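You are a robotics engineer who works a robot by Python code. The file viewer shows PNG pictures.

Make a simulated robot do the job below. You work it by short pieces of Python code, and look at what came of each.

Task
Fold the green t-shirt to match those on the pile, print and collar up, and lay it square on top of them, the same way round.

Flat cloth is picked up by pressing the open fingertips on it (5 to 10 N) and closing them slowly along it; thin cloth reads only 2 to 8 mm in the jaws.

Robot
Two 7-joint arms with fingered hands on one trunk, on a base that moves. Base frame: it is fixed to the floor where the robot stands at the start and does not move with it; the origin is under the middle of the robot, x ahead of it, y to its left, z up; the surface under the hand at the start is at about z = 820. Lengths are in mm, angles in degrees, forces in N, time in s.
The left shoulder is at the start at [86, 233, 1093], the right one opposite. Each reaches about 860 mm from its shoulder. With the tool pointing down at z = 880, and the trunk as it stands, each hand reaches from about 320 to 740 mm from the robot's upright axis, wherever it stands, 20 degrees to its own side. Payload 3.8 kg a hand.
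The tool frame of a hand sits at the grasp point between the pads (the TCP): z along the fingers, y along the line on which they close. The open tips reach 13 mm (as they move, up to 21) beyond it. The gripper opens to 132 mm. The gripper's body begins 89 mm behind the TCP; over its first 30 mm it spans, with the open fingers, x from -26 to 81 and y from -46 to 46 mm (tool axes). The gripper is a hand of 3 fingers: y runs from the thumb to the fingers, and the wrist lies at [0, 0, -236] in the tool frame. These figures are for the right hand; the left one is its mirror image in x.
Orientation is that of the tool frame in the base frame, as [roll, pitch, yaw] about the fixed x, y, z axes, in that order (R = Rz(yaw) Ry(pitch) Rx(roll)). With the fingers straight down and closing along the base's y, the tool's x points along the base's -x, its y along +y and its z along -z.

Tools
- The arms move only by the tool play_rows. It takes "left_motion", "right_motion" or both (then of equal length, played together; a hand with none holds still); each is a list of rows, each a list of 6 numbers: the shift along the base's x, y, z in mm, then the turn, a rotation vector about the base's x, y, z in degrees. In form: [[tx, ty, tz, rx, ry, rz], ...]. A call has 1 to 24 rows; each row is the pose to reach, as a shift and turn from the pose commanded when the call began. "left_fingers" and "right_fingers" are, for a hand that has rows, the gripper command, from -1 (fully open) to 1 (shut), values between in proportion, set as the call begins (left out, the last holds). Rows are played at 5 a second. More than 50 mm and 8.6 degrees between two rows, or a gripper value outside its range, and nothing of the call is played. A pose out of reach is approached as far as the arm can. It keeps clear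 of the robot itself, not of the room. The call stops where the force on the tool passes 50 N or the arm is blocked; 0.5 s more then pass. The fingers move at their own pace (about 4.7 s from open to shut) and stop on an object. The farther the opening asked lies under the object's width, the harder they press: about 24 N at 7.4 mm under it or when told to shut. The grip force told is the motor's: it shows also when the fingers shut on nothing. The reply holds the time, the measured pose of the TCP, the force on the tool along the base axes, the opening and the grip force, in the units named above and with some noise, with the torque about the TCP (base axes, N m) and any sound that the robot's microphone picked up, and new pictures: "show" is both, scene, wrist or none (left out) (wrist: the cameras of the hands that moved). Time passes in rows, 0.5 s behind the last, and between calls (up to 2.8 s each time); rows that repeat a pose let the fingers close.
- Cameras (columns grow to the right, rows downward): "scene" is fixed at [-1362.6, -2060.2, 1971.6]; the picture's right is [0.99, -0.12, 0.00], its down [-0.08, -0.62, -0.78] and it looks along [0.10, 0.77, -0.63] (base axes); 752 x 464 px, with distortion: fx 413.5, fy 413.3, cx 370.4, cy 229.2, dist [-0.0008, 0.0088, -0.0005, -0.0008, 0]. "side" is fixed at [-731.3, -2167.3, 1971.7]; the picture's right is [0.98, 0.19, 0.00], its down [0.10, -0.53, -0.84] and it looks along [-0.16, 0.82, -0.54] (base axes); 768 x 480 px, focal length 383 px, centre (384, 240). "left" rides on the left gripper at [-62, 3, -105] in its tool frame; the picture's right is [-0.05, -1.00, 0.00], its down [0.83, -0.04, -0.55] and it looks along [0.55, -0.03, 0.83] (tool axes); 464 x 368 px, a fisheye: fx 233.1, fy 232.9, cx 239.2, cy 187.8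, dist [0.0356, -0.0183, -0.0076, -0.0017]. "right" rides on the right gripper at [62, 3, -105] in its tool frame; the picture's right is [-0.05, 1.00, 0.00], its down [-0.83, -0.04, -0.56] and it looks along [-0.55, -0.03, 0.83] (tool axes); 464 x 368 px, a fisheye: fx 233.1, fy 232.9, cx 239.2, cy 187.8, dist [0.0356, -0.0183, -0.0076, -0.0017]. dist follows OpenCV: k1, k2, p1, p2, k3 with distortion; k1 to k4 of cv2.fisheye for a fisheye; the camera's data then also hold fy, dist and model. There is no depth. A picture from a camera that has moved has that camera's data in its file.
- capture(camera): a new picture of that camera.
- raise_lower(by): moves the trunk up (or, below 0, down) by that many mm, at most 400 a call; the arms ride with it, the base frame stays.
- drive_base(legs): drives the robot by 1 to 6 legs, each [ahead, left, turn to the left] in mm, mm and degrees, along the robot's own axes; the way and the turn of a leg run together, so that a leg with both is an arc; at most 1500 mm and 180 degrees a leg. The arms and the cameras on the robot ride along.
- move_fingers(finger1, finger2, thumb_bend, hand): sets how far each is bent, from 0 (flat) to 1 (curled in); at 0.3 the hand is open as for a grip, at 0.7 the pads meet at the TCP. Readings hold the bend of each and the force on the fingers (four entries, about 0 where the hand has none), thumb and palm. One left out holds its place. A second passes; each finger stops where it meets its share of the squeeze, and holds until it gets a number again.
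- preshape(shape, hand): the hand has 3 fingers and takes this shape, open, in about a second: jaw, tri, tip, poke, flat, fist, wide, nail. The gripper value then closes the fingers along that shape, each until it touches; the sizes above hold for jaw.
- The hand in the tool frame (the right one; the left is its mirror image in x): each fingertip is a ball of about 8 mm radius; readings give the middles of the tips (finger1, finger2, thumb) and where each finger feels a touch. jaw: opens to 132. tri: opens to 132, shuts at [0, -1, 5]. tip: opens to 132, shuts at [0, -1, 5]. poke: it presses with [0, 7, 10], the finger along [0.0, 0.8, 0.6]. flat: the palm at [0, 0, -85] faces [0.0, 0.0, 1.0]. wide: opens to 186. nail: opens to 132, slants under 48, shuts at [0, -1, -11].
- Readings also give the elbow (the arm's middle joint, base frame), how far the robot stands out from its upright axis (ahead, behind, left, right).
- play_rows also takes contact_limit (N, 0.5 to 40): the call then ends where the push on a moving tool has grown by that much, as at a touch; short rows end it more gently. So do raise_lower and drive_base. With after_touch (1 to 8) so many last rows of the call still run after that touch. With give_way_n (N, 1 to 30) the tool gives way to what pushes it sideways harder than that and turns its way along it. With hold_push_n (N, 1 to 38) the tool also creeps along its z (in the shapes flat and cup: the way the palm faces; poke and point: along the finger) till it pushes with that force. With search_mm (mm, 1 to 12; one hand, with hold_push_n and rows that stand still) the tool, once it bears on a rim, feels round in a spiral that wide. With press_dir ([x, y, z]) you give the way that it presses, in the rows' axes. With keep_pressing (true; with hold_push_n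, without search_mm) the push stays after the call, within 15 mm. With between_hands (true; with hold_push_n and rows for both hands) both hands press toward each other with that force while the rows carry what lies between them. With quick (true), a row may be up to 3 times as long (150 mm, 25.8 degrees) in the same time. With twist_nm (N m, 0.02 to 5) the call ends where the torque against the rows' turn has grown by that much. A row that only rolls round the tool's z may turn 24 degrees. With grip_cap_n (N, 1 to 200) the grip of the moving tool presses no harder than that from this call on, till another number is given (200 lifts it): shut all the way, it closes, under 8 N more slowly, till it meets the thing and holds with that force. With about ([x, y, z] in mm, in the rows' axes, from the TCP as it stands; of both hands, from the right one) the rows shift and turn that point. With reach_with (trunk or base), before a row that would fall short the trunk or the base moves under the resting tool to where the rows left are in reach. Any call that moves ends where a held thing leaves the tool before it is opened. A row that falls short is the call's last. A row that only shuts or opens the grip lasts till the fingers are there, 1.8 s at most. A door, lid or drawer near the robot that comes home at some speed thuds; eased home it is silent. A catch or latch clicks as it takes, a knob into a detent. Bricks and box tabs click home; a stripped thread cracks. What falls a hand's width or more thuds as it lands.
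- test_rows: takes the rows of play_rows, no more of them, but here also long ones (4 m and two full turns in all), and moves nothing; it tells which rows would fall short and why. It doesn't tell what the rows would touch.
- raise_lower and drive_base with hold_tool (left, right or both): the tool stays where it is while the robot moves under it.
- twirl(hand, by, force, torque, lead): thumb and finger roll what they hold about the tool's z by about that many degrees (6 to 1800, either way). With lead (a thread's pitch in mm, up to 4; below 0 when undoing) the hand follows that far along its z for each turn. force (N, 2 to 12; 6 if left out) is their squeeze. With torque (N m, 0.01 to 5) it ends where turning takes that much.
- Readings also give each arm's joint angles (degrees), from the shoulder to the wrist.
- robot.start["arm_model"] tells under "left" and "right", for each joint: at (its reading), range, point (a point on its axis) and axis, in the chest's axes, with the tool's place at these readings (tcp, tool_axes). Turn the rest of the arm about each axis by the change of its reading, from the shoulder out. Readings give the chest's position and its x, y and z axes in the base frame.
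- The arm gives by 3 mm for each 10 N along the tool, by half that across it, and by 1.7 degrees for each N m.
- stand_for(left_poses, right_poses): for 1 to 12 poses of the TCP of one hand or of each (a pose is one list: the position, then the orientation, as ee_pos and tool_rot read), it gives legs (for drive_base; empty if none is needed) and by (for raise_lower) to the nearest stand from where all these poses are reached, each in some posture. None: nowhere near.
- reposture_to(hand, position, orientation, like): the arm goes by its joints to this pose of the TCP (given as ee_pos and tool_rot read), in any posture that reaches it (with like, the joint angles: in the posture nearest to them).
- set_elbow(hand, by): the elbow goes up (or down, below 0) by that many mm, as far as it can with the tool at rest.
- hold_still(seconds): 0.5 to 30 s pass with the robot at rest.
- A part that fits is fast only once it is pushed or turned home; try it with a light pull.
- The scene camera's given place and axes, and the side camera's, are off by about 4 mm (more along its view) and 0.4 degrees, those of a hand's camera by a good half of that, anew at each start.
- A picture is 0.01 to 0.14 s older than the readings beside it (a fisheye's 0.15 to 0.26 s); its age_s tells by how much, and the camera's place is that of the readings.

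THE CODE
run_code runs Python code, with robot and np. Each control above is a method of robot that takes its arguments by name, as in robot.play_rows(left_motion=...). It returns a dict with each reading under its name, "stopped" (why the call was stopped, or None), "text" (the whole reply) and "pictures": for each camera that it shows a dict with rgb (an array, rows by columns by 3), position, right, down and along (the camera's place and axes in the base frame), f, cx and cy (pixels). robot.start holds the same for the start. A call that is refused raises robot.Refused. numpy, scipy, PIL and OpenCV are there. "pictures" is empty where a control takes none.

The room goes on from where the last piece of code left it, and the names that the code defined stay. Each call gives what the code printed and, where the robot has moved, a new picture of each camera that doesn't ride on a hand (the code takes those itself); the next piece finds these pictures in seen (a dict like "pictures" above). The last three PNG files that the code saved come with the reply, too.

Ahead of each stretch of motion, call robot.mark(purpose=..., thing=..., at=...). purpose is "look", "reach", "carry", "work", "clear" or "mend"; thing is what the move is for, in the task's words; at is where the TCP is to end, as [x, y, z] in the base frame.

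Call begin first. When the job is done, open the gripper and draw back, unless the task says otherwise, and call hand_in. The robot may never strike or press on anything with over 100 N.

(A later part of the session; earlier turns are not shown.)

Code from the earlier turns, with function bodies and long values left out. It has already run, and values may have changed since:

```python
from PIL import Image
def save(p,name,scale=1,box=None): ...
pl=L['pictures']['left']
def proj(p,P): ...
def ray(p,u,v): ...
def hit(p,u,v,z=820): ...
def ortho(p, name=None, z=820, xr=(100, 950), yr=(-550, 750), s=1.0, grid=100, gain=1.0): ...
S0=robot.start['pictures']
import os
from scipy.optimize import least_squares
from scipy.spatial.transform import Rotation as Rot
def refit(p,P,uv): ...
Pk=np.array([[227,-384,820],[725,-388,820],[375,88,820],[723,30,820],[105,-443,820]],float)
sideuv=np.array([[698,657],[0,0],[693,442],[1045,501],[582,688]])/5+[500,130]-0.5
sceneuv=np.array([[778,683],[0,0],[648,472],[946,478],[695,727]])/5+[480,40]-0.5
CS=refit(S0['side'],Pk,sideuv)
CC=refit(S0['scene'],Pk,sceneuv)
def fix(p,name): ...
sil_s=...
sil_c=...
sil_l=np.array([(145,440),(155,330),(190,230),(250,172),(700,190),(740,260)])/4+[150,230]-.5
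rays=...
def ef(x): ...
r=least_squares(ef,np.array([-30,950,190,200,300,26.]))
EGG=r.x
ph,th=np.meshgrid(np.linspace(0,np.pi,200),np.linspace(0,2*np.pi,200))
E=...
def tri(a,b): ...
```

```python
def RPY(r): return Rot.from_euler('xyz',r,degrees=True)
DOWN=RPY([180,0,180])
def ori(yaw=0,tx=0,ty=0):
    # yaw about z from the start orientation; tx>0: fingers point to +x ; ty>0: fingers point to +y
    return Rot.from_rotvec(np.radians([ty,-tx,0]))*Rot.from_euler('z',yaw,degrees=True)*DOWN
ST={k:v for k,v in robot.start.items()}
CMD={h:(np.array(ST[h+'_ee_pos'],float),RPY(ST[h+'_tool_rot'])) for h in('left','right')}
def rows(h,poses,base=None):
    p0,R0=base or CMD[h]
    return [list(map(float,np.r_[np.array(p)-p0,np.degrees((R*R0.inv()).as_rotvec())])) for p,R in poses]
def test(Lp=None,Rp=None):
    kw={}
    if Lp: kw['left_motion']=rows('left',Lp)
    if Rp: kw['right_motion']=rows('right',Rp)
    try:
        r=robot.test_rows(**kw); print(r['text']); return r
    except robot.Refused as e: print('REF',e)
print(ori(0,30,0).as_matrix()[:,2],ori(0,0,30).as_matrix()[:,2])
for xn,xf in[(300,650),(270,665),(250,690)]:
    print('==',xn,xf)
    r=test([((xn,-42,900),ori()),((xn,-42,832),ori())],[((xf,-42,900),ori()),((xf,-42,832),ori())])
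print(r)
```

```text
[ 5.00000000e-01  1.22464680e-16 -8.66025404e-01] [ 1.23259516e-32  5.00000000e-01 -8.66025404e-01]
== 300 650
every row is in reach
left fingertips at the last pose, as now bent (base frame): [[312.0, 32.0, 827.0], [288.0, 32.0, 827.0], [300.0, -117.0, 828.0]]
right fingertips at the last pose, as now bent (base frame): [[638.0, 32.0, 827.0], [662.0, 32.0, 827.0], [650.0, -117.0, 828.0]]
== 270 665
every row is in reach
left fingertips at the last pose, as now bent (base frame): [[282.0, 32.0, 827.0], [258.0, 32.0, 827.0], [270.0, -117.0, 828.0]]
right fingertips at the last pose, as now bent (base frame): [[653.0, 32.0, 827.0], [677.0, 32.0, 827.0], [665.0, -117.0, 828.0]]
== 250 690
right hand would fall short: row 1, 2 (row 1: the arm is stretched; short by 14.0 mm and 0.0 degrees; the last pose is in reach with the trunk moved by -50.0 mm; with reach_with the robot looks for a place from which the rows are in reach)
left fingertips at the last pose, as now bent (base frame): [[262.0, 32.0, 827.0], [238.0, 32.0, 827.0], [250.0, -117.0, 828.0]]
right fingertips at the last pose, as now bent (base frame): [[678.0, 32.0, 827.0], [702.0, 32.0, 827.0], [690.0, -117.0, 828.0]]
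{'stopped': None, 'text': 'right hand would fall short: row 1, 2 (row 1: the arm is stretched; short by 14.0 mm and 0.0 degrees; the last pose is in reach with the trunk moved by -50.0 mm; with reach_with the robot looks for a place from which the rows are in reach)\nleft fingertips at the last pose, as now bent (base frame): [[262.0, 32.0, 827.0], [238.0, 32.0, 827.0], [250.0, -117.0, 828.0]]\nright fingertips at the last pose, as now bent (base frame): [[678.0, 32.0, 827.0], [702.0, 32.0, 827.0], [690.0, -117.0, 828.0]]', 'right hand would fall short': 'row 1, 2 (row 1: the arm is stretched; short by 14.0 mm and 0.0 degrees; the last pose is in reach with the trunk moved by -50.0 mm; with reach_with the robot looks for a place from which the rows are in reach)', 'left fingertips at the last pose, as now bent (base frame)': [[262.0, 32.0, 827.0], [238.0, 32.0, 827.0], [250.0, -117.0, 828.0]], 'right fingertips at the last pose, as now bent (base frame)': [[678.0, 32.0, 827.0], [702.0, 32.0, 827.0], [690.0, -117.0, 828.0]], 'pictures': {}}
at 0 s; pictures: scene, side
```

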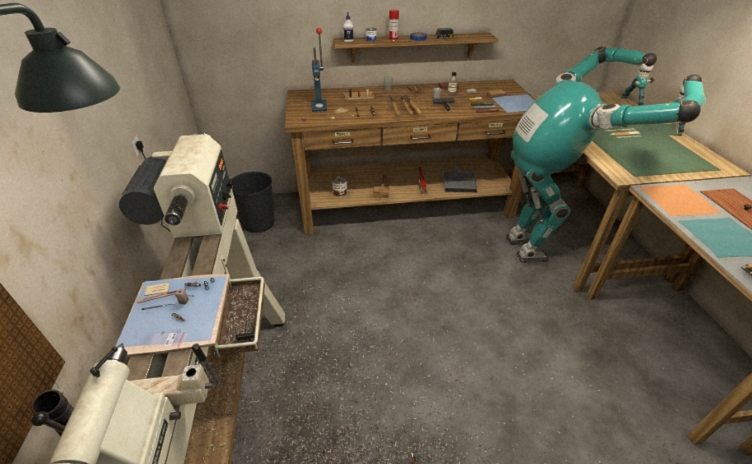

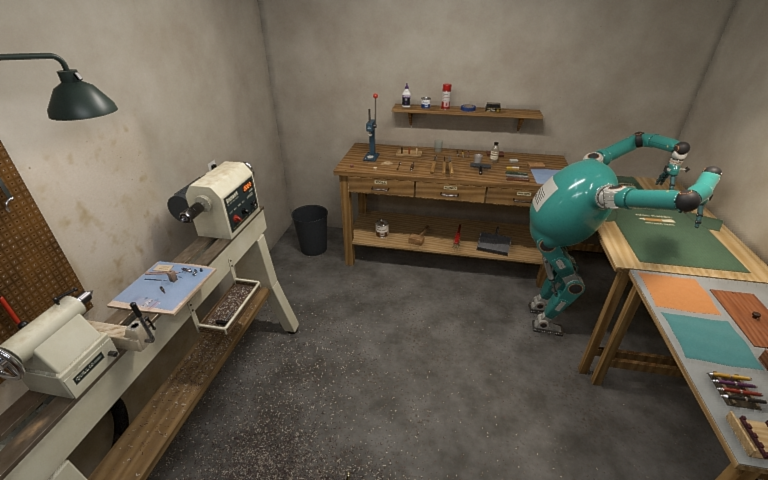

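```python
from scipy.spatial.transform import Slerp
def seg(a,b,n):
    sl=Slerp([0,1],Rot.concatenate([a[1],b[1]]))
    return [(np.array(a[0],float)*(1-t)+np.array(b[0],float)*t,sl(t)) for t in np.linspace(0,1,n+1)[1:]]
def chain(ws,ns):
    out=[]
    for a,b,n in zip(ws[:-1],ws[1:],ns): out+=seg(a,b,n)
    return out
def test(Lp=None,Rp=None):
    kw={}
    if Lp: kw['left_motion']=rows('left',Lp)
    if Rp: kw['right_motion']=rows('right',Rp)
    try:
        r=robot.test_rows(**kw); print('\n'.join(l for l in r['text'].split('\n') if 'fingertips at' not in l)); return r
    except robot.Refused as e: print('REF',e)
xn,xf=262,668
for yt,(ltx,lty),(rtx,rty),(lex,ley),(rex,rey) in [
   (170,(0,-30),(35,45),(0,-30),(0,20)),
   (170,(0,0),(30,55),(0,0),(0,20)),
   (120,(0,-30),(35,40),(0,-40),(0,20)),
   (120,(0,30),(35,40),(0,-20),(0,20)),
   (170,(0,45),(20,65),(0,0),(0,20)),
   ]:
    print('==',yt,ltx,lty,rtx,rty,lex,ley)
    Lw=[((xn,-42,832),ori()),((xn,yt,1210),ori(0,ltx,lty)),((xn,yt-400,838),ori(0,lex,ley))]
    Rw=[((xf,-42,832),ori()),((xf,yt,1210),ori(0,rtx,rty)),((xf,yt-400,838),ori(0,rex,rey))]
    test([Lw[0]]+chain(Lw,[8,10]),[Rw[0]]+chain(Rw,[8,10]))
```

```text
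== 170 0 -30 35 45 0 -30
every row is in reach
== 170 0 0 30 55 0 0
every row is in reach
== 120 0 -30 35 40 0 -40
every row is in reach
== 120 0 30 35 40 0 -20
left hand would fall short: row 9, 10 (row 9: joint 1, 6 at its end (1 is at the shoulder); short by 44.0 mm and 3.0 degrees; another posture of the arm reaches the last pose; with reach_with the robot looks for a place from which the rows are in reach)
== 170 0 45 20 65 0 0
left hand would fall short: row 8, 9, 10, 11 (row 8: joint 1, 6 at its end (1 is at the shoulder); short by 27.0 mm and 3.0 degrees; another posture of the arm reaches the last pose; with reach_with the robot looks for a place from which the rows are in reach)
at 0 s; pictures: scene, side
```

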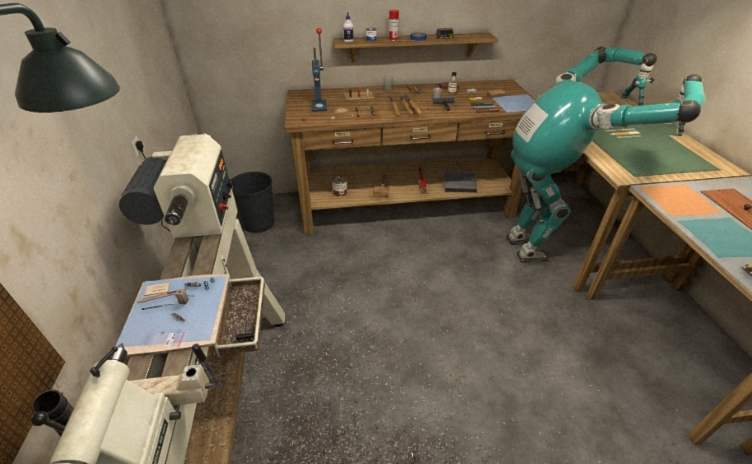

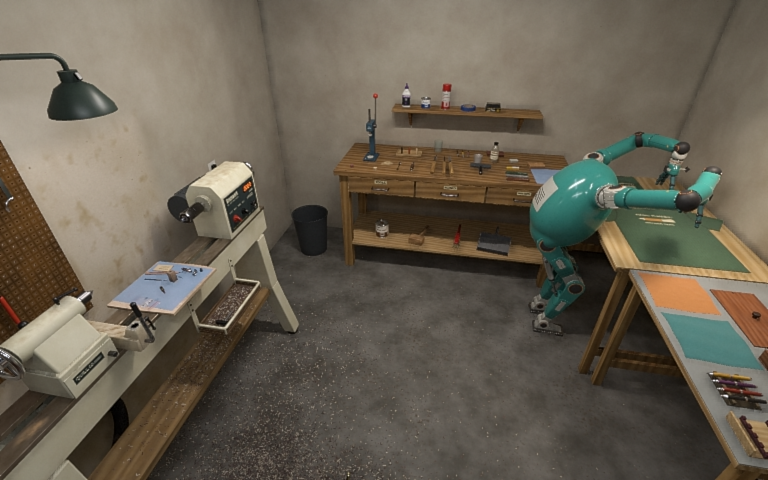

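```python
def brief(r,hands=('left','right')):
    print('t',r.get('clock'),'stopped',r['stopped'])
    for h in hands:
        print(h,'pos',r.get(h+'_ee_pos'),'rot',r.get(h+'_tool_rot'),'F',r.get(h+'_ft_force'),'w',r.get(h+'_width'),'g',r.get(h+'_gripper_force'))
        print('   tips',r.get(h+'_fingertips'),'ff',r.get(h+'_finger forces'),'j',r.get(h+'_joint angles'))
def play(Lp=None,Rp=None,sync=False,quiet=False,**kw):
    global ST
    if Lp: kw['left_motion']=rows('left',Lp)
    if Rp: kw['right_motion']=rows('right',Rp)
    r=robot.play_rows(**kw); ST=r
    for h,P in(('left',Lp),('right',Rp)):
        if P:
            if r['stopped'] or sync or 'hold_push_n' in kw: CMD[h]=(np.array(r[h+'_ee_pos'],float),RPY(r[h+'_tool_rot']))
            else: CMD[h]=(np.array(P[-1][0],float),P[-1][1])
    if not quiet: brief(r)
    return r
def ease(a,b,n):
    sl=Slerp([0,1],Rot.concatenate([a[1],b[1]])); ts=np.linspace(0,1,n+1)[1:]; ts=0.5*ts+0.5*(3*ts**2-2*ts**3)
    return [(np.array(a[0],float)*(1-t)+np.array(b[0],float)*t,sl(min(t,1))) for t in ts]
xn,xf,ym=262,668,-38
robot.mark(purpose='reach',thing='green t-shirt',at=[xn,ym,840])
Lp=ease(CMD['left'],((xn,ym,858),ori()),11); Rp=ease(CMD['right'],((xf,ym,858),ori()),11)
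r=play(Lp,Rp,left_fingers=0.09,right_fingers=0.09,show='wrist')
print(r['text'])
PL=r['pictures']['left'];PR=r['pictures']['right']
save(PL,'l.png',2); save(PR,'r.png',2)
```

```text
t 2.7 stopped None
left pos [261.3, -38.1, 857.3] rot [-180.0, -0.1, 179.9] F [0.1, 0.2, -0.1] w 60.1 g 0.0
   tips [[-11.9, 38.2, 5.2], [12.2, 38.3, 5.1], [0.1, -39.3, 3.9]] ff [0.1, 0.1, 0.1, 0.0, 0.0, 0.0] j [125.9, 30.0, -83.2, 128.5, -84.7, 77.6, 34.6]
right pos [667.0, -37.9, 858.0] rot [179.7, -0.2, -179.7] F [-0.1, 0.0, 0.0] w 60.1 g 0.1
   tips [[12.2, 37.2, 4.5], [-12.1, 37.9, 5.2], [0.1, -40.3, 3.9]] ff [0.1, 0.0, 0.0, 0.0, 0.0, 0.0] j [120.0, 21.6, -88.6, 30.7, -75.8, 86.4, 123.7]
clock: 2.7
left_ee_pos: [261.3, -38.1, 857.3]
left_tool_rot: [-180.0, -0.1, 179.9]
left_ft_force: [0.1, 0.2, -0.1]
left_moment: [-0.03, 0.01, 0.01]
left_width: 60.1
left_gripper_force: 0.0
left_shape: jaw
left_bend: [0.52, 0.52, 0.51]
left_finger forces: [0.1, 0.1, 0.1, 0.0, 0.0, 0.0]
left_fingertips: [[-11.9, 38.2, 5.2], [12.2, 38.3, 5.1], [0.1, -39.3, 3.9]]
left_joint angles: [125.9, 30.0, -83.2, 128.5, -84.7, 77.6, 34.6]
left_elbow: [402.9, 217.9, 1155.0]
right_ee_pos: [667.0, -37.9, 858.0]
right_tool_rot: [179.7, -0.2, -179.7]
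right_ft_force: [-0.1, 0.0, 0.0]
right_moment: [0.01, -0.02, 0.01]
right_width: 60.1
right_gripper_force: 0.1
right_shape: jaw
right_bend: [0.52, 0.52, 0.52]
right_finger forces: [0.1, 0.0, 0.0, 0.0, 0.0, 0.0]
right_fingertips: [[12.2, 37.2, 4.5], [-12.1, 37.9, 5.2], [0.1, -40.3, 3.9]]
right_joint angles: [120.0, 21.6, -88.6, 30.7, -75.8, 86.4, 123.7]
right_elbow: [405.0, -180.8, 1106.0]
left joints allow a turn about the tool's z of: [200.0, -140.0]
right joints allow a turn about the tool's z of: [50.0, -290.0]
trunk travel left (down, up): [-381.0, 101.0]
robot x, y, heading: [-0.4, -1.1, -0.1]
stands out: [720.0, 280.0, 300.0, 300.0]
chest position: [39.2, 0.0, 1080.9]
chest axes: [[0.8983, 0.0, -0.4395], [0.0, 1.0, 0.0], [0.4395, -0.0001, 0.8983]]
at 3 s; pictures: scene, side, l.png, r.png
```

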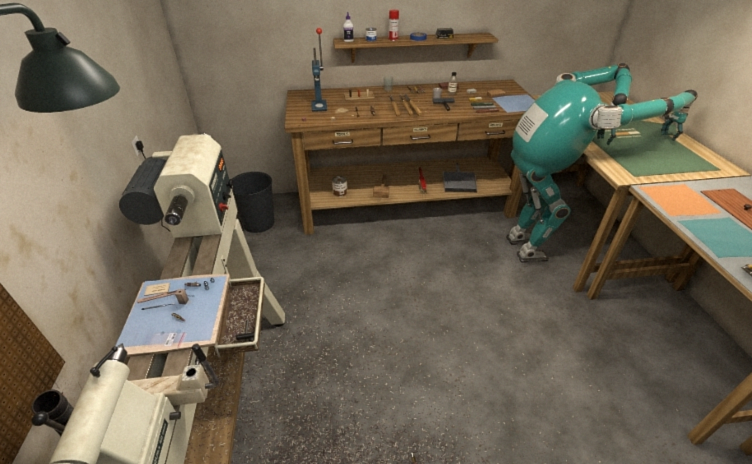

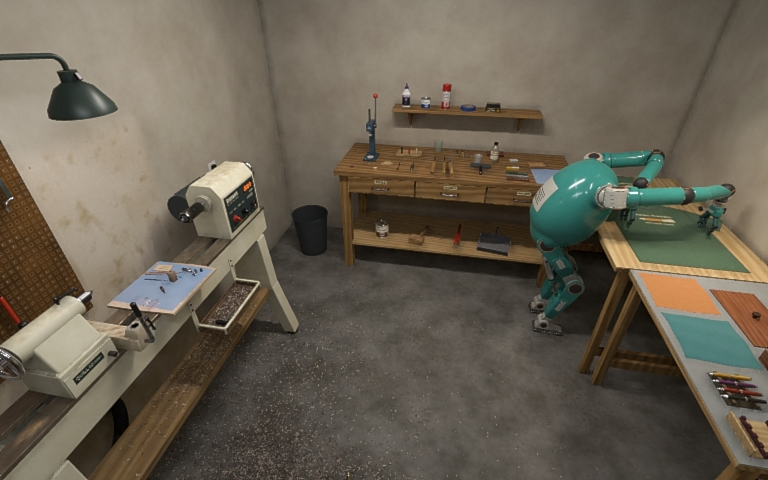

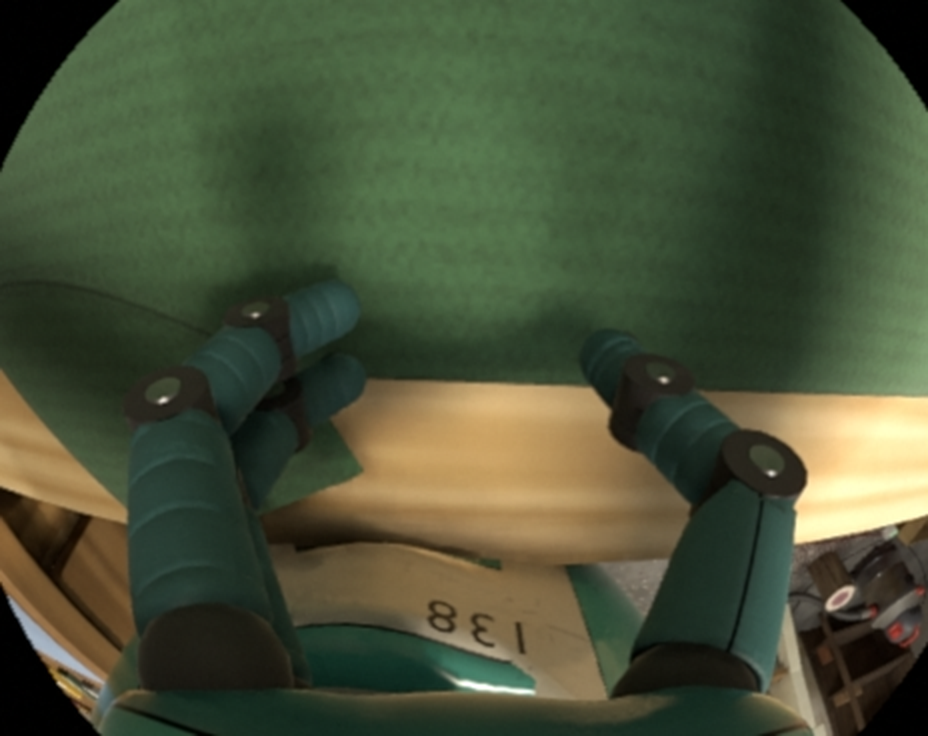

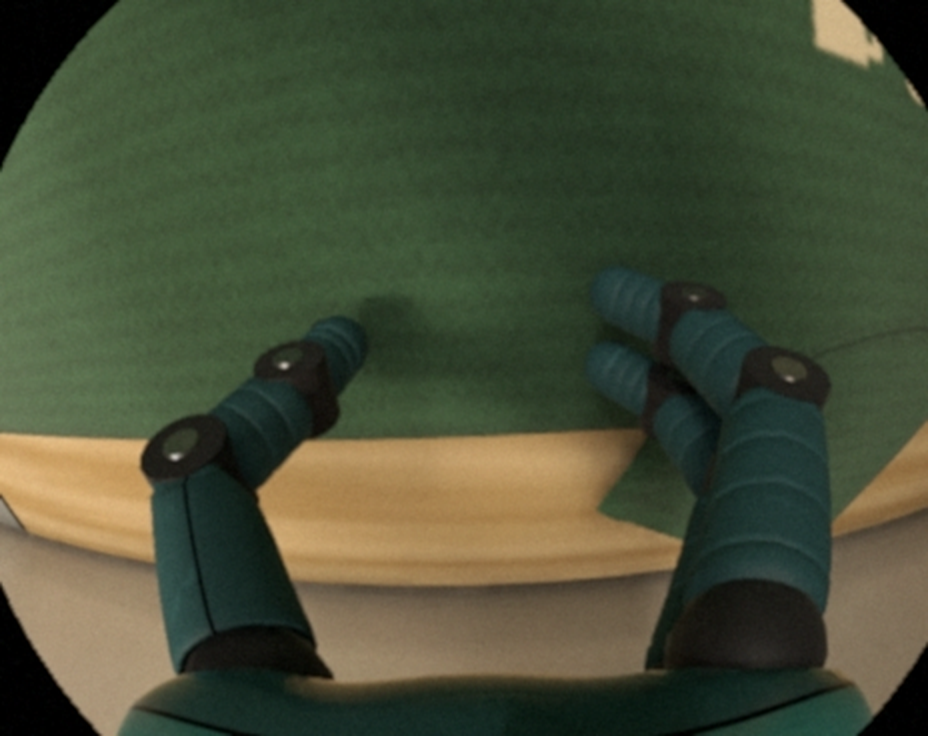

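```python
print(hit(PL,362/2,470/2).round(),hit(PR,598/2,511/2).round(),hit(PL,500/2,382/2).round(),hit(PR,450/2,436/2).round())
Lp=seg(CMD['left'],((xn,ym,836),ori()),3); Rp=seg(CMD['right'],((xf,ym,836),ori()),3)
Lp+=[Lp[-1]]*4; Rp+=[Rp[-1]]*4
r=play(Lp,Rp,hold_push_n=7)
print(r['text'][:600])
```

```text
[174.   9. 820.] [779.  14. 820.] [225. -48. 820.] [727. -52. 820.]
t 4.6 stopped None
left pos [261.5, -38.0, 834.2] rot [179.7, 0.1, 179.8] F [1.2, 0.5, 8.5] w 59.5 g 0.0
   tips [[-11.9, 38.2, 5.2], [12.2, 38.3, 5.1], [-0.1, -38.6, 5.2]] ff [0.1, 0.0, 0.0, 0.0, 0.0, 0.0] j [123.6, 28.7, -85.8, 128.1, -88.5, 76.9, 35.1]
right pos [667.8, -37.6, 835.5] rot [179.6, 0.2, 179.8] F [-1.4, -1.3, 6.9] w 59.8 g 0.1
   tips [[12.2, 37.2, 4.5], [-12.1, 37.9, 5.2], [-0.1, -39.0, 4.4]] ff [0.0, 0.0, 0.1, 0.0, 0.1, 0.0] j [118.0, 20.9, -89.0, 30.4, -76.4, 84.1, 124.1]
clock: 4.6
left_ee_pos: [261.5, -38.0, 834.2]
left_tool_rot: [179.7, 0.1, 179.8]
left_ft_force: [1.2, 0.5, 8.5]
left_mean force: [1.66, 0.61, 10.78]
left_moment: [0.23, -0.02, -0.04]
left_width: 59.5
left_gripper_force: 0.0
left_shape: jaw
left_bend: [0.52, 0.52, 0.52]
left_finger forces: [0.1, 0.0, 0.0, 0.0, 0.0, 0.0]
left_fingertips: [[-11.9, 38.2, 5.2], [12.2, 38.3, 5.1], [-0.1, -38.6, 5.2]]
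left_joint angles: [123.6, 28.7, -85.8, 128.1, -88.5, 76.9, 35.1]
left_elbow: [405.8, 213.9, 1139.0]
right_ee_pos: [667.8, -37.6, 835.5]
right_tool_rot: [179.6, 0.2, 179.8]
right_ft_force: [-1.4, -1.3,
at 5 s; pictures: scene, side
```

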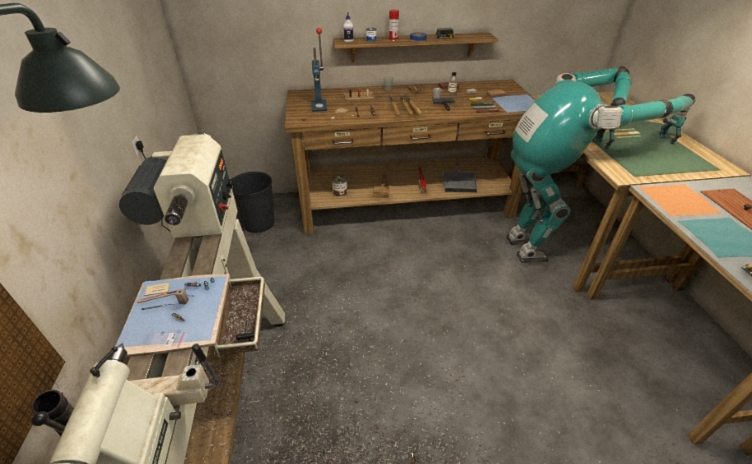

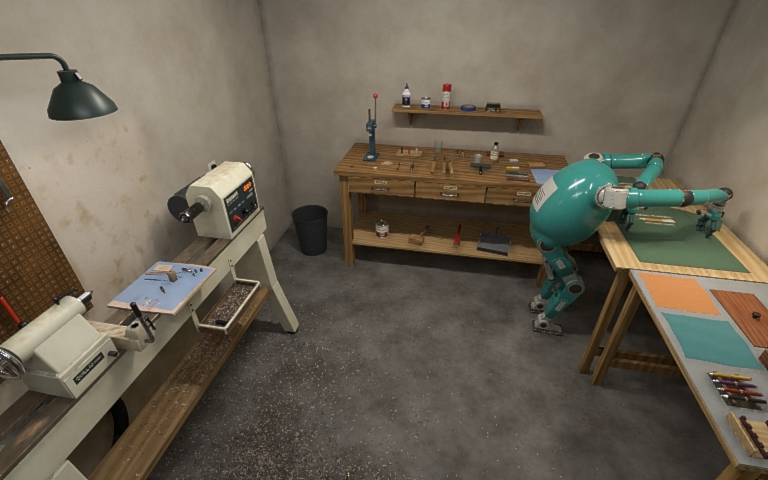

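```python
Z6=[[0,0,0,0,0,0]]
def pinch(hands,n=12,f=7,val=1,**kw):
    global ST
    a={}
    for h in hands: a[h+'_motion']=Z6*n; a[h+'_fingers']=val
    r=robot.play_rows(hold_push_n=f,show='wrist',**a,**kw); ST=r
    for h in hands: CMD[h]=(np.array(r[h+'_ee_pos'],float),RPY(r[h+'_tool_rot']))
    brief(r); return r
r=pinch(['left','right'])
PL=r['pictures']['left'];PR=r['pictures']['right']
save(PL,'l.png',2); save(PR,'r.png',2)
```

```text
t 10.3 stopped None
left pos [261.5, -37.5, 834.4] rot [180.0, 0.0, 179.9] F [0.5, 0.3, 6.5] w 0.1 g 24.0
   tips [[-12.7, 7.8, 5.0], [11.9, 6.9, 5.5], [0.5, -8.5, 4.1]] ff [0.0, 0.0, 0.0, 0.0, 0.0, 0.0] j [123.4, 29.0, -85.7, 128.3, -88.7, 76.8, 35.2]
right pos [667.5, -37.2, 835.8] rot [180.0, 0.3, 179.7] F [0.0, 1.2, 7.5] w 0.4 g 24.2
   tips [[12.1, 8.8, 6.1], [-12.3, 9.1, 4.9], [-0.4, -9.3, 4.6]] ff [0.0, 0.1, 0.1, 0.0, 0.0, 0.0] j [118.1, 20.9, -89.2, 30.6, -76.6, 84.2, 124.4]
at 10 s; pictures: scene, side, l.png, r.png
```

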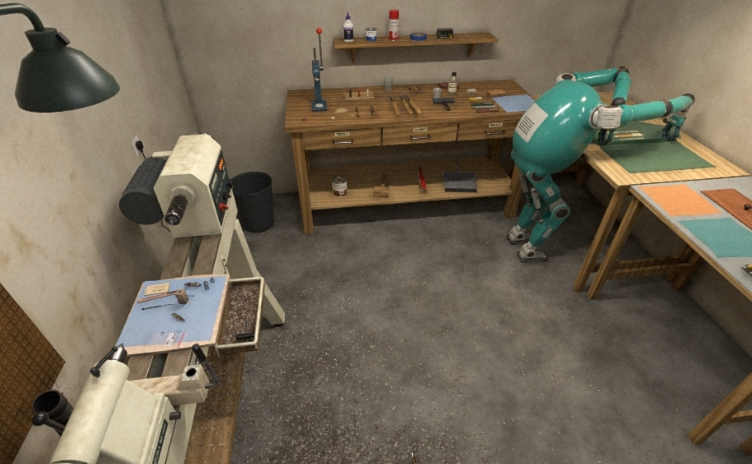

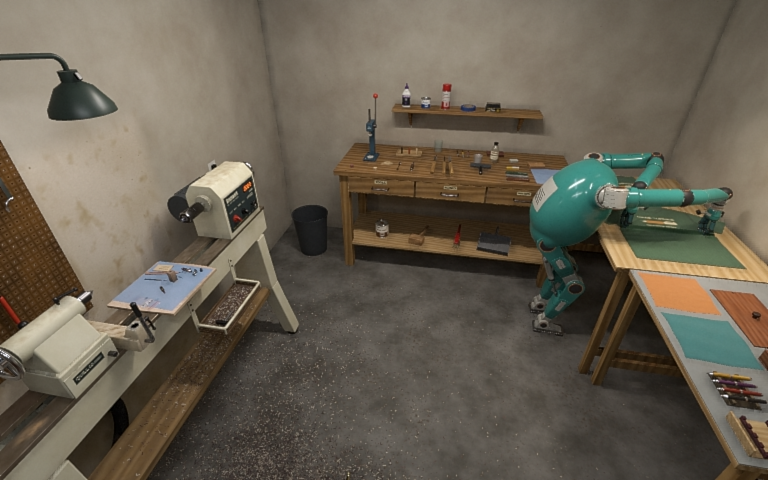

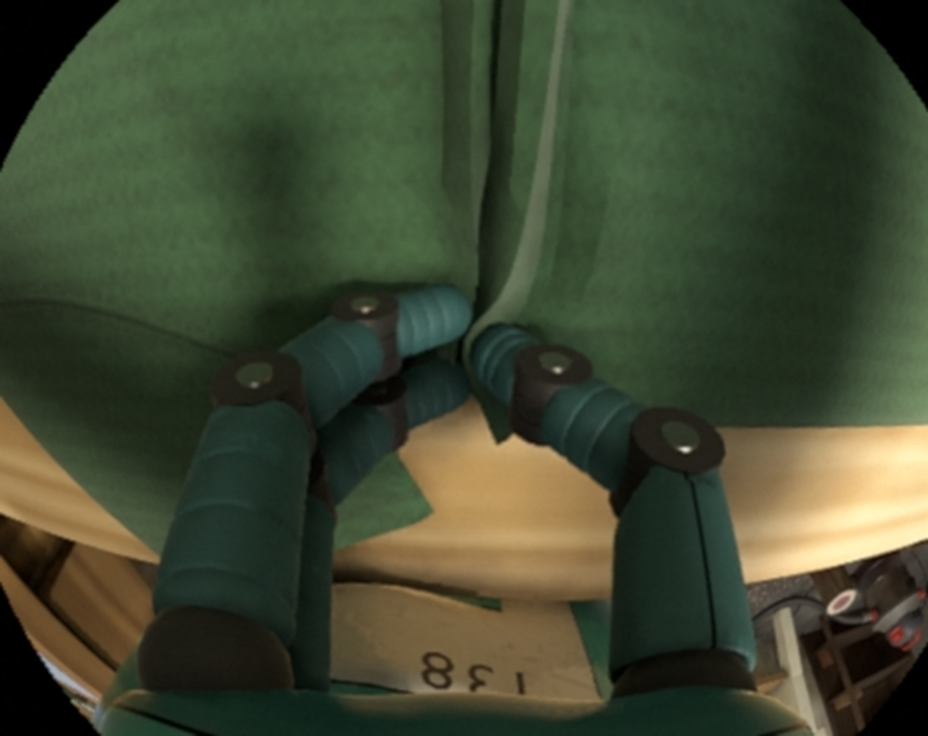

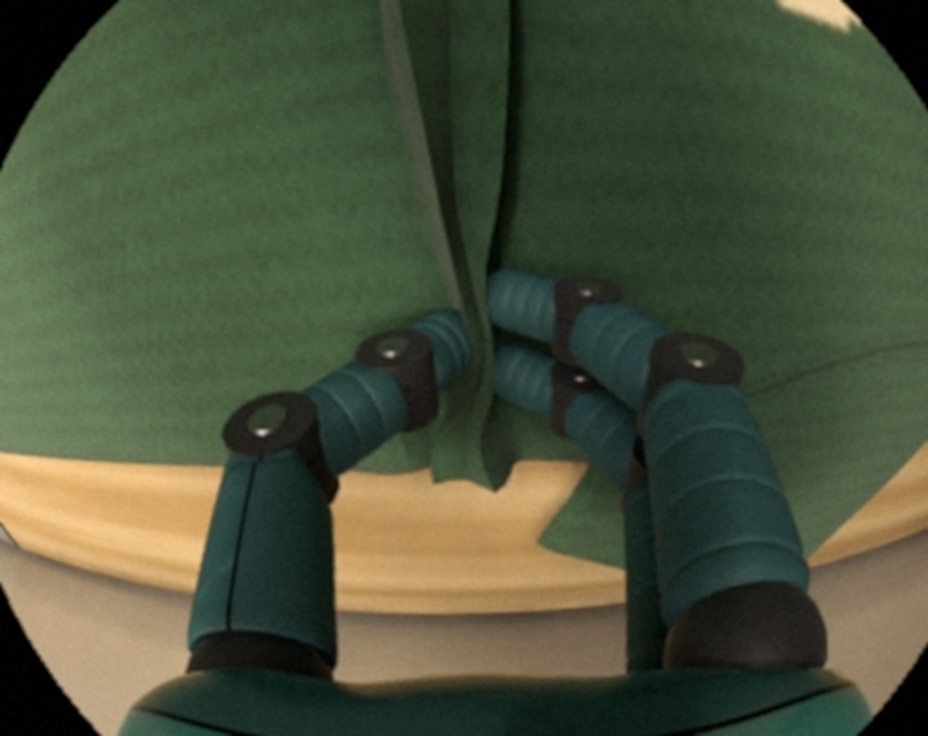

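```python
robot.mark(purpose='work',thing='green t-shirt',at=[xn,170,1200])
yt=170
Ltop=((xn-1,yt,1200),ori(0,0,0)); Rtop=((xf+1,yt,1200),ori(0,30,52))
Lp=[((xn,-37,845),ori()),((xn,-32,865),ori()),((xn-1,-22,890),ori()),((xn-1,-10,915),ori()),((xn-1,0,935),ori())]
Rp=[((xf,-37,846),ori()),((xf,-32,865),ori(0,1,2)),((xf+1,-22,890),ori(0,3,5)),((xf+1,-10,915),ori(0,5,9)),((xf+1,0,935),ori(0,7,12))]
r=play(Lp,Rp,show='wrist')
PL=r['pictures']['left'];PR=r['pictures']['right']
def side_pair(name='s.png',bs=(590,130,768,300),bc=(570,40,752,210),sc=4):
    a=robot.capture(camera='side')['pictures']['side']; b=robot.capture(camera='scene')['pictures']['scene']
    A=Image.fromarray(a['rgb']).crop(bs); B=Image.fromarray(b['rgb']).crop(bc)
    W=Image.new('RGB',(A.width+B.width,max(A.height,B.height))); W.paste(A,(0,0)); W.paste(B,(A.width,0))
    W=W.resize((W.width*sc,W.height*sc),Image.LANCZOS); W=W.point(lambda v:min(255,int(v*1.25))); W.save(name); return fix(a,'side'),fix(b,'scene')
save(PL,'l.png',2); save(PR,'r.png',2); side_pair();
```

```text
t 11.9 stopped None
left pos [261.2, -0.2, 932.9] rot [180.0, -0.1, 179.9] F [0.4, -0.2, -0.4] w 0.0 g 24.0
   tips [[-11.7, 6.5, 5.7], [11.9, 6.9, 5.5], [0.5, -8.5, 4.1]] ff [0.0, 0.0, 0.0, 0.1, 0.1, 0.1] j [130.1, 40.3, -73.1, 133.2, -72.0, 83.1, 31.0]
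right pos [669.6, -0.9, 931.7] rot [167.9, 6.7, 179.5] F [-0.4, 0.0, -0.3] w 0.0 g 24.1
   tips [[12.1, 8.8, 6.1], [-12.4, 8.5, 5.9], [-0.4, -9.3, 4.6]] ff [0.0, 0.1, 0.0, 0.0, 0.0, 0.0] j [123.8, 32.0, -83.1, 48.4, -73.9, 78.8, 132.5]
at 12 s; pictures: scene, side, l.png, r.png, s.png
```

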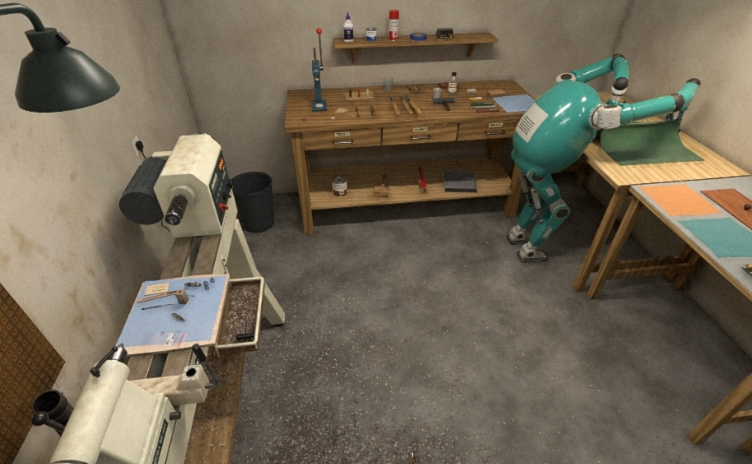

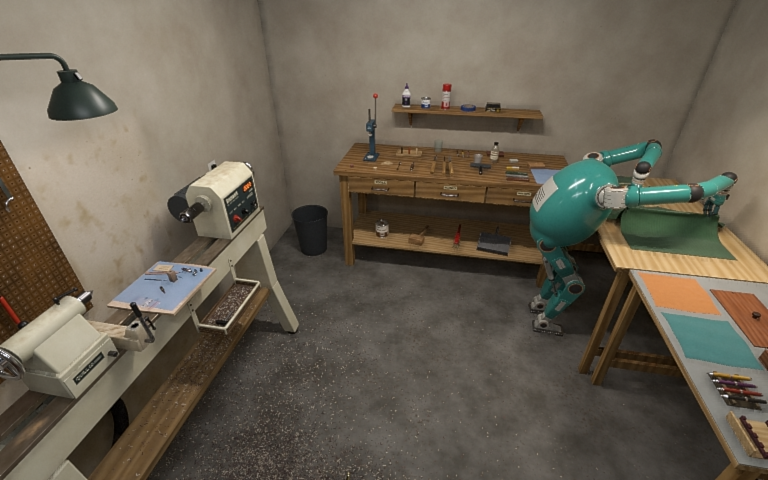

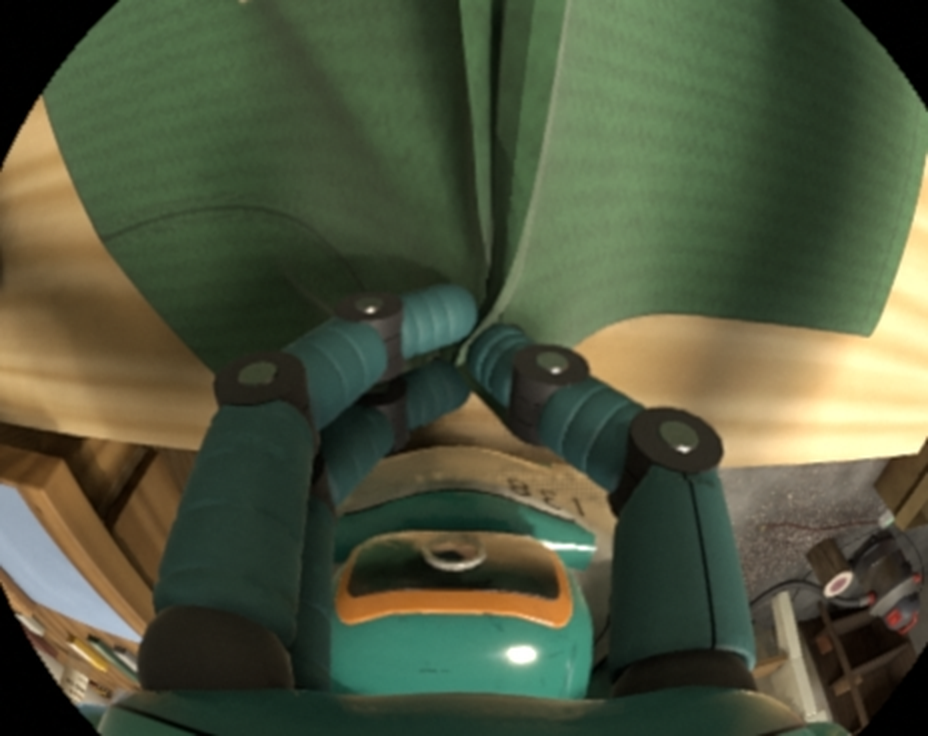

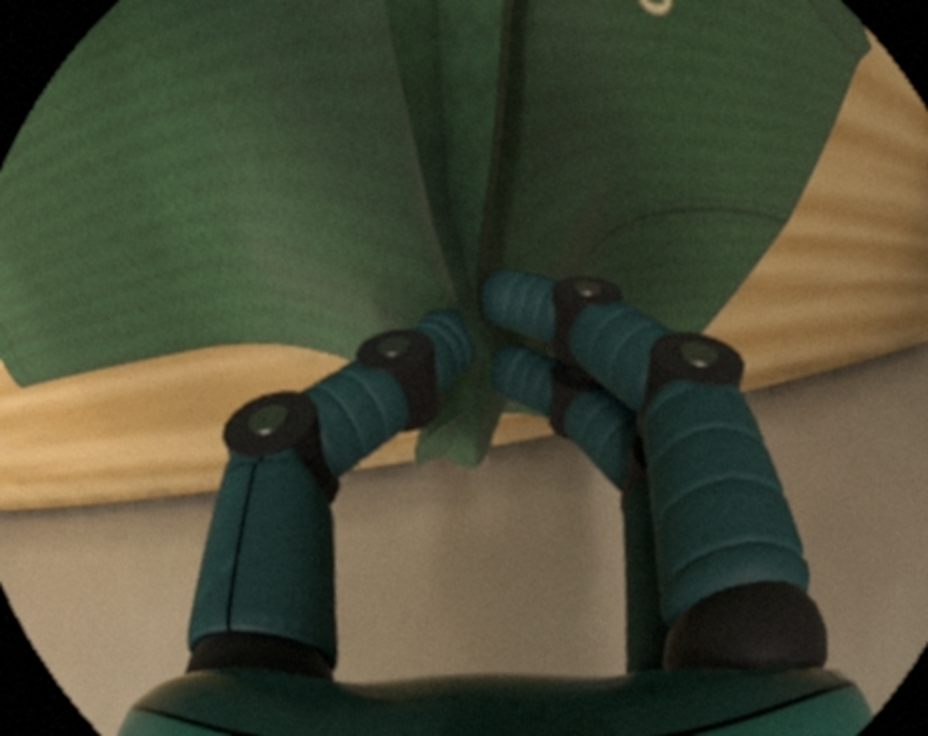

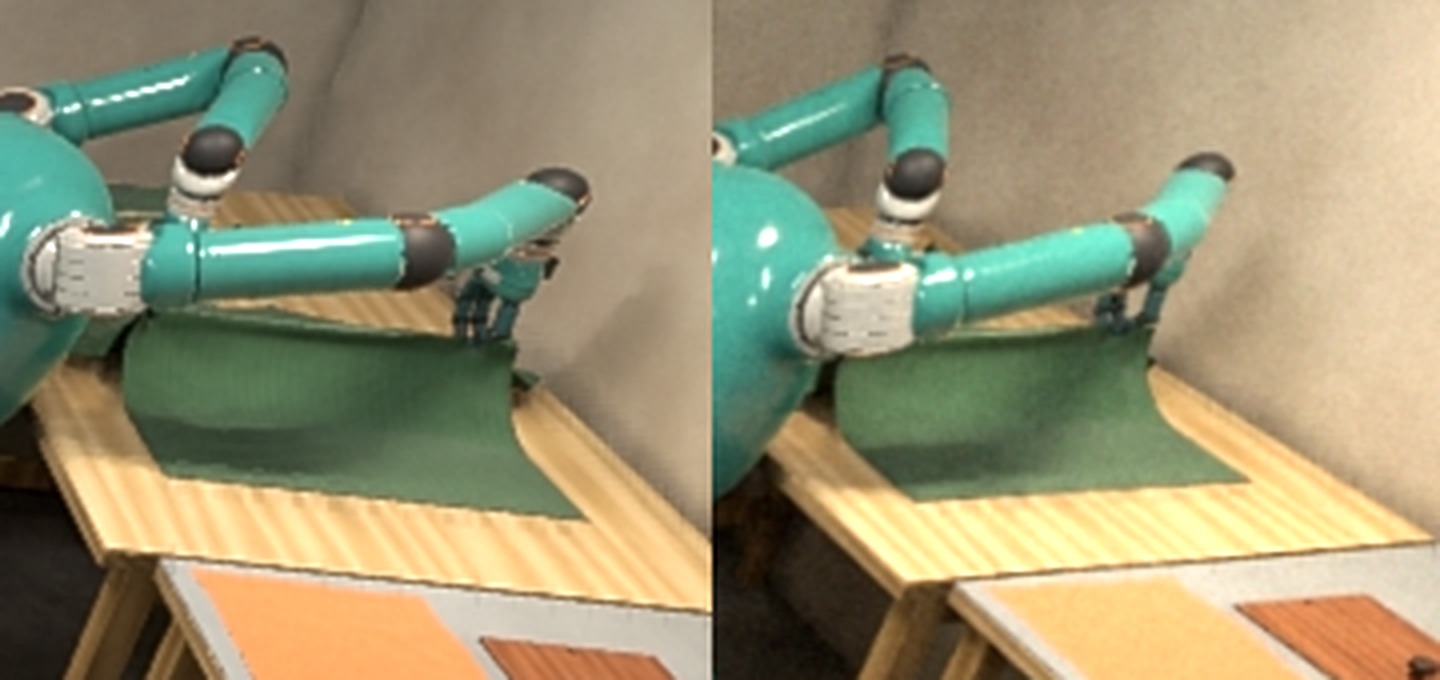

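```python
for rt in [(10,55),(20,52),(30,52)]:
    Ltop=((xn-1,170,1172),ori(0,0,0)); Rtop=((xf+1,170,1172),ori(0,*rt))
    Lp=ease(CMD['left'],Ltop,13); Rp=ease(CMD['right'],Rtop,13)
    t=test(Lp,Rp)
    if 'every row' in t['text']: break
print(rt)
assert 'every row' in t['text']
r=play(Lp,Rp,show='wrist')
PL=robot.capture(camera='left')['pictures']['left'];PR=robot.capture(camera='right')['pictures']['right']
save(PL,'l.png',2); save(PR,'r.png',2); side_pair(bs=(590,100,768,270),bc=(570,20,752,190));
```

```text
every row is in reach
(10, 55)
t 15.6 stopped None
left pos [261.2, 169.9, 1169.2] rot [-179.9, -0.2, 179.9] F [0.5, -0.1, -0.9] w 0.0 g 24.5
   tips [[-11.7, 6.5, 5.7], [11.9, 6.9, 5.5], [-0.1, -6.7, 4.1]] ff [0.1, 0.1, 0.0, 0.1, 0.0, 0.0] j [142.4, 74.5, -48.4, 120.0, -34.5, 114.1, 7.4]
right pos [667.9, 169.1, 1167.6] rot [124.7, 8.9, 175.8] F [-0.5, 0.2, -0.9] w 0.1 g 23.6
   tips [[12.1, 8.8, 6.1], [-12.2, 9.9, 6.0], [0.5, -7.2, 4.1]] ff [0.0, 0.1, 0.0, 0.0, 0.0, 0.0] j [135.2, 18.1, -60.7, 18.5, -56.3, 72.0, 121.6]
at 17 s; pictures: scene, side, l.png, r.png, s.png
```

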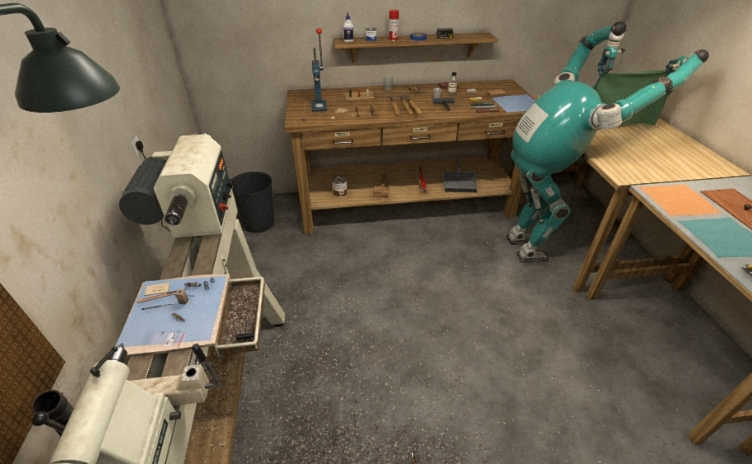

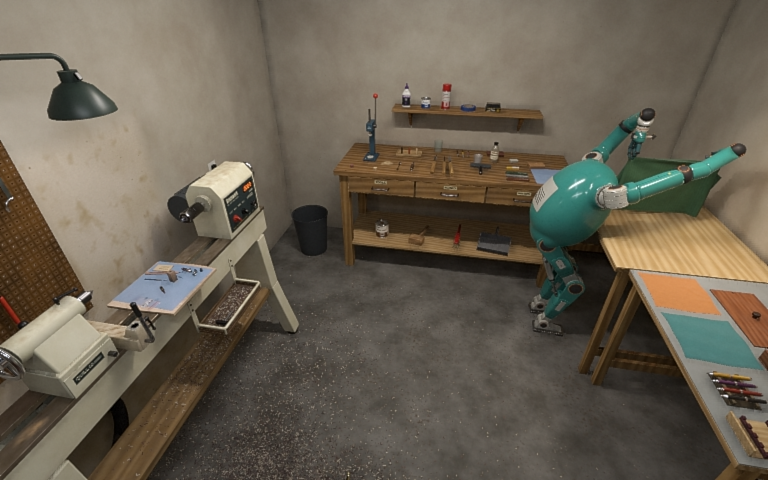

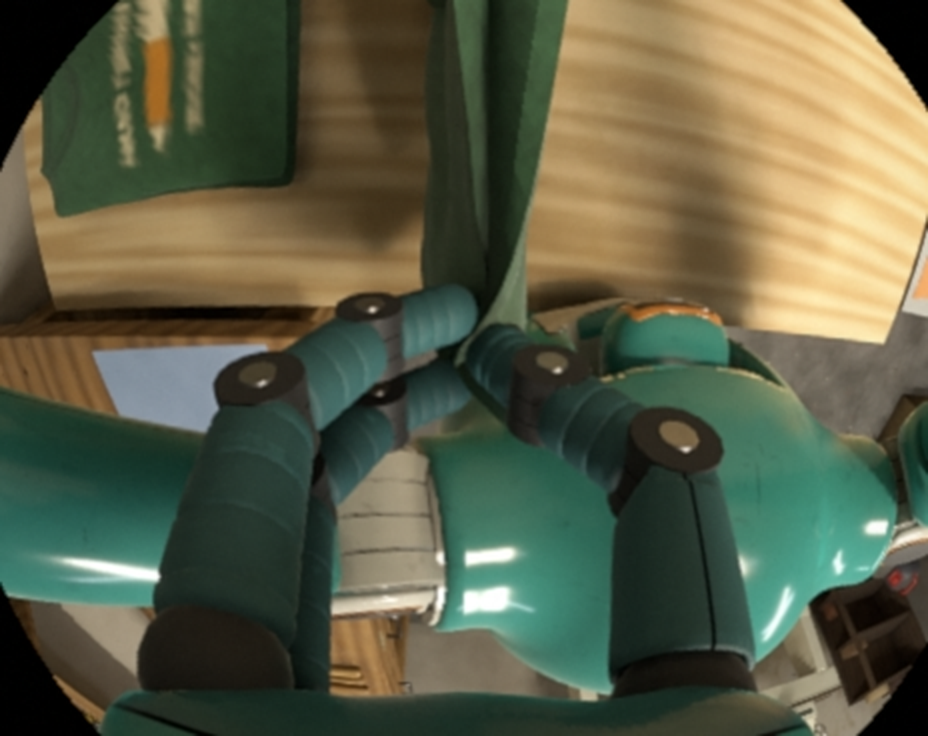

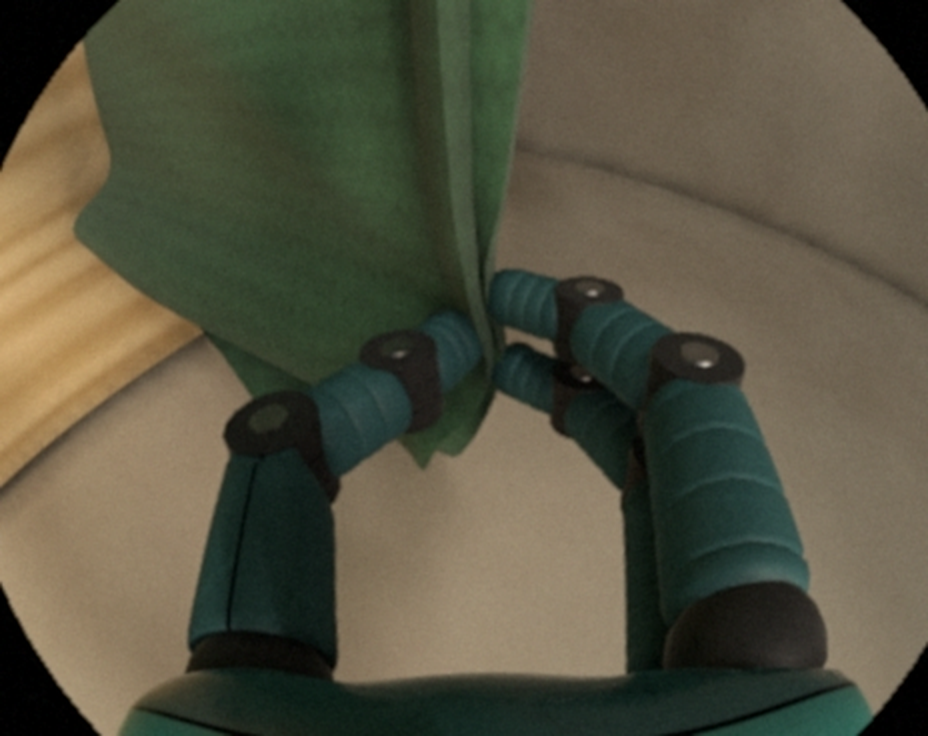

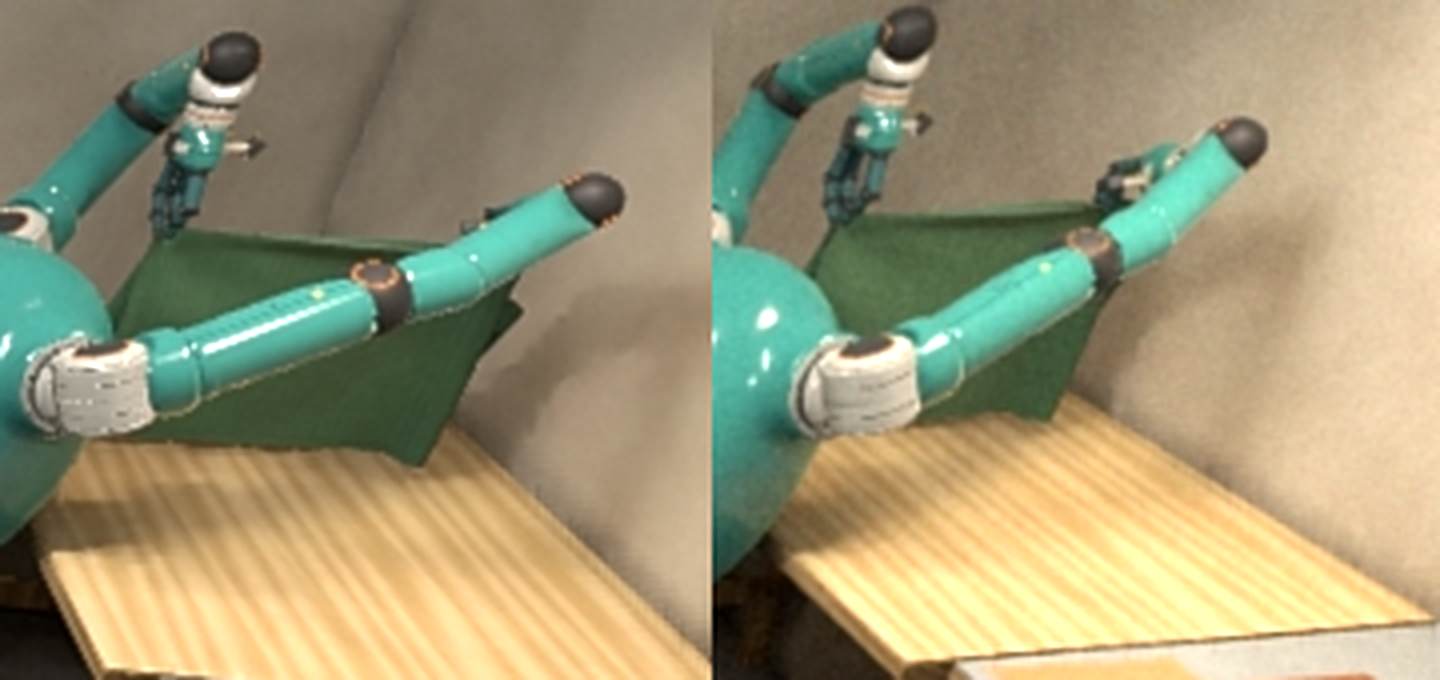

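```python
PLtop=PL; PRtop=PR
def R_(p,u,v): return (np.asarray(p['position']),ray(p,u,v))
def trin(rs):
    A=np.zeros((3,3));b=np.zeros(3)
    for o,d in rs: M=np.eye(3)-np.outer(d,d); A+=M; b+=M@o
    P=np.linalg.solve(A,b); return P.round(1),[round(float(np.linalg.norm(np.cross(P-o,d))),1) for o,d in rs]
print('hem corner',trin([R_(PR,75/2,235/2),R_(CS,420/4+590-.5,465/4+100-.5),R_(CC,343/4+570-.5,422/4+20-.5)]))
print('pen tip',trin([R_(PL,160/2,152/2),R_(pl,75/2,398/2)]))
ortho(PL,'a.png',z=845,xr=(100,560),yr=(250,850),s=2,gain=1.8,grid=50)
ortho(PL,'b.png',z=820,xr=(50,560),yr=(-500,850),s=1,gain=1.2)
```

```text
hem corner (array([687.3, 124.4, 847.9]), [3.3, 2.4, 5.3])
pen tip (array([291.3, 485.7, 854.8]), [0.4, 0.4])
at 17 s; pictures: a.png, b.png
```

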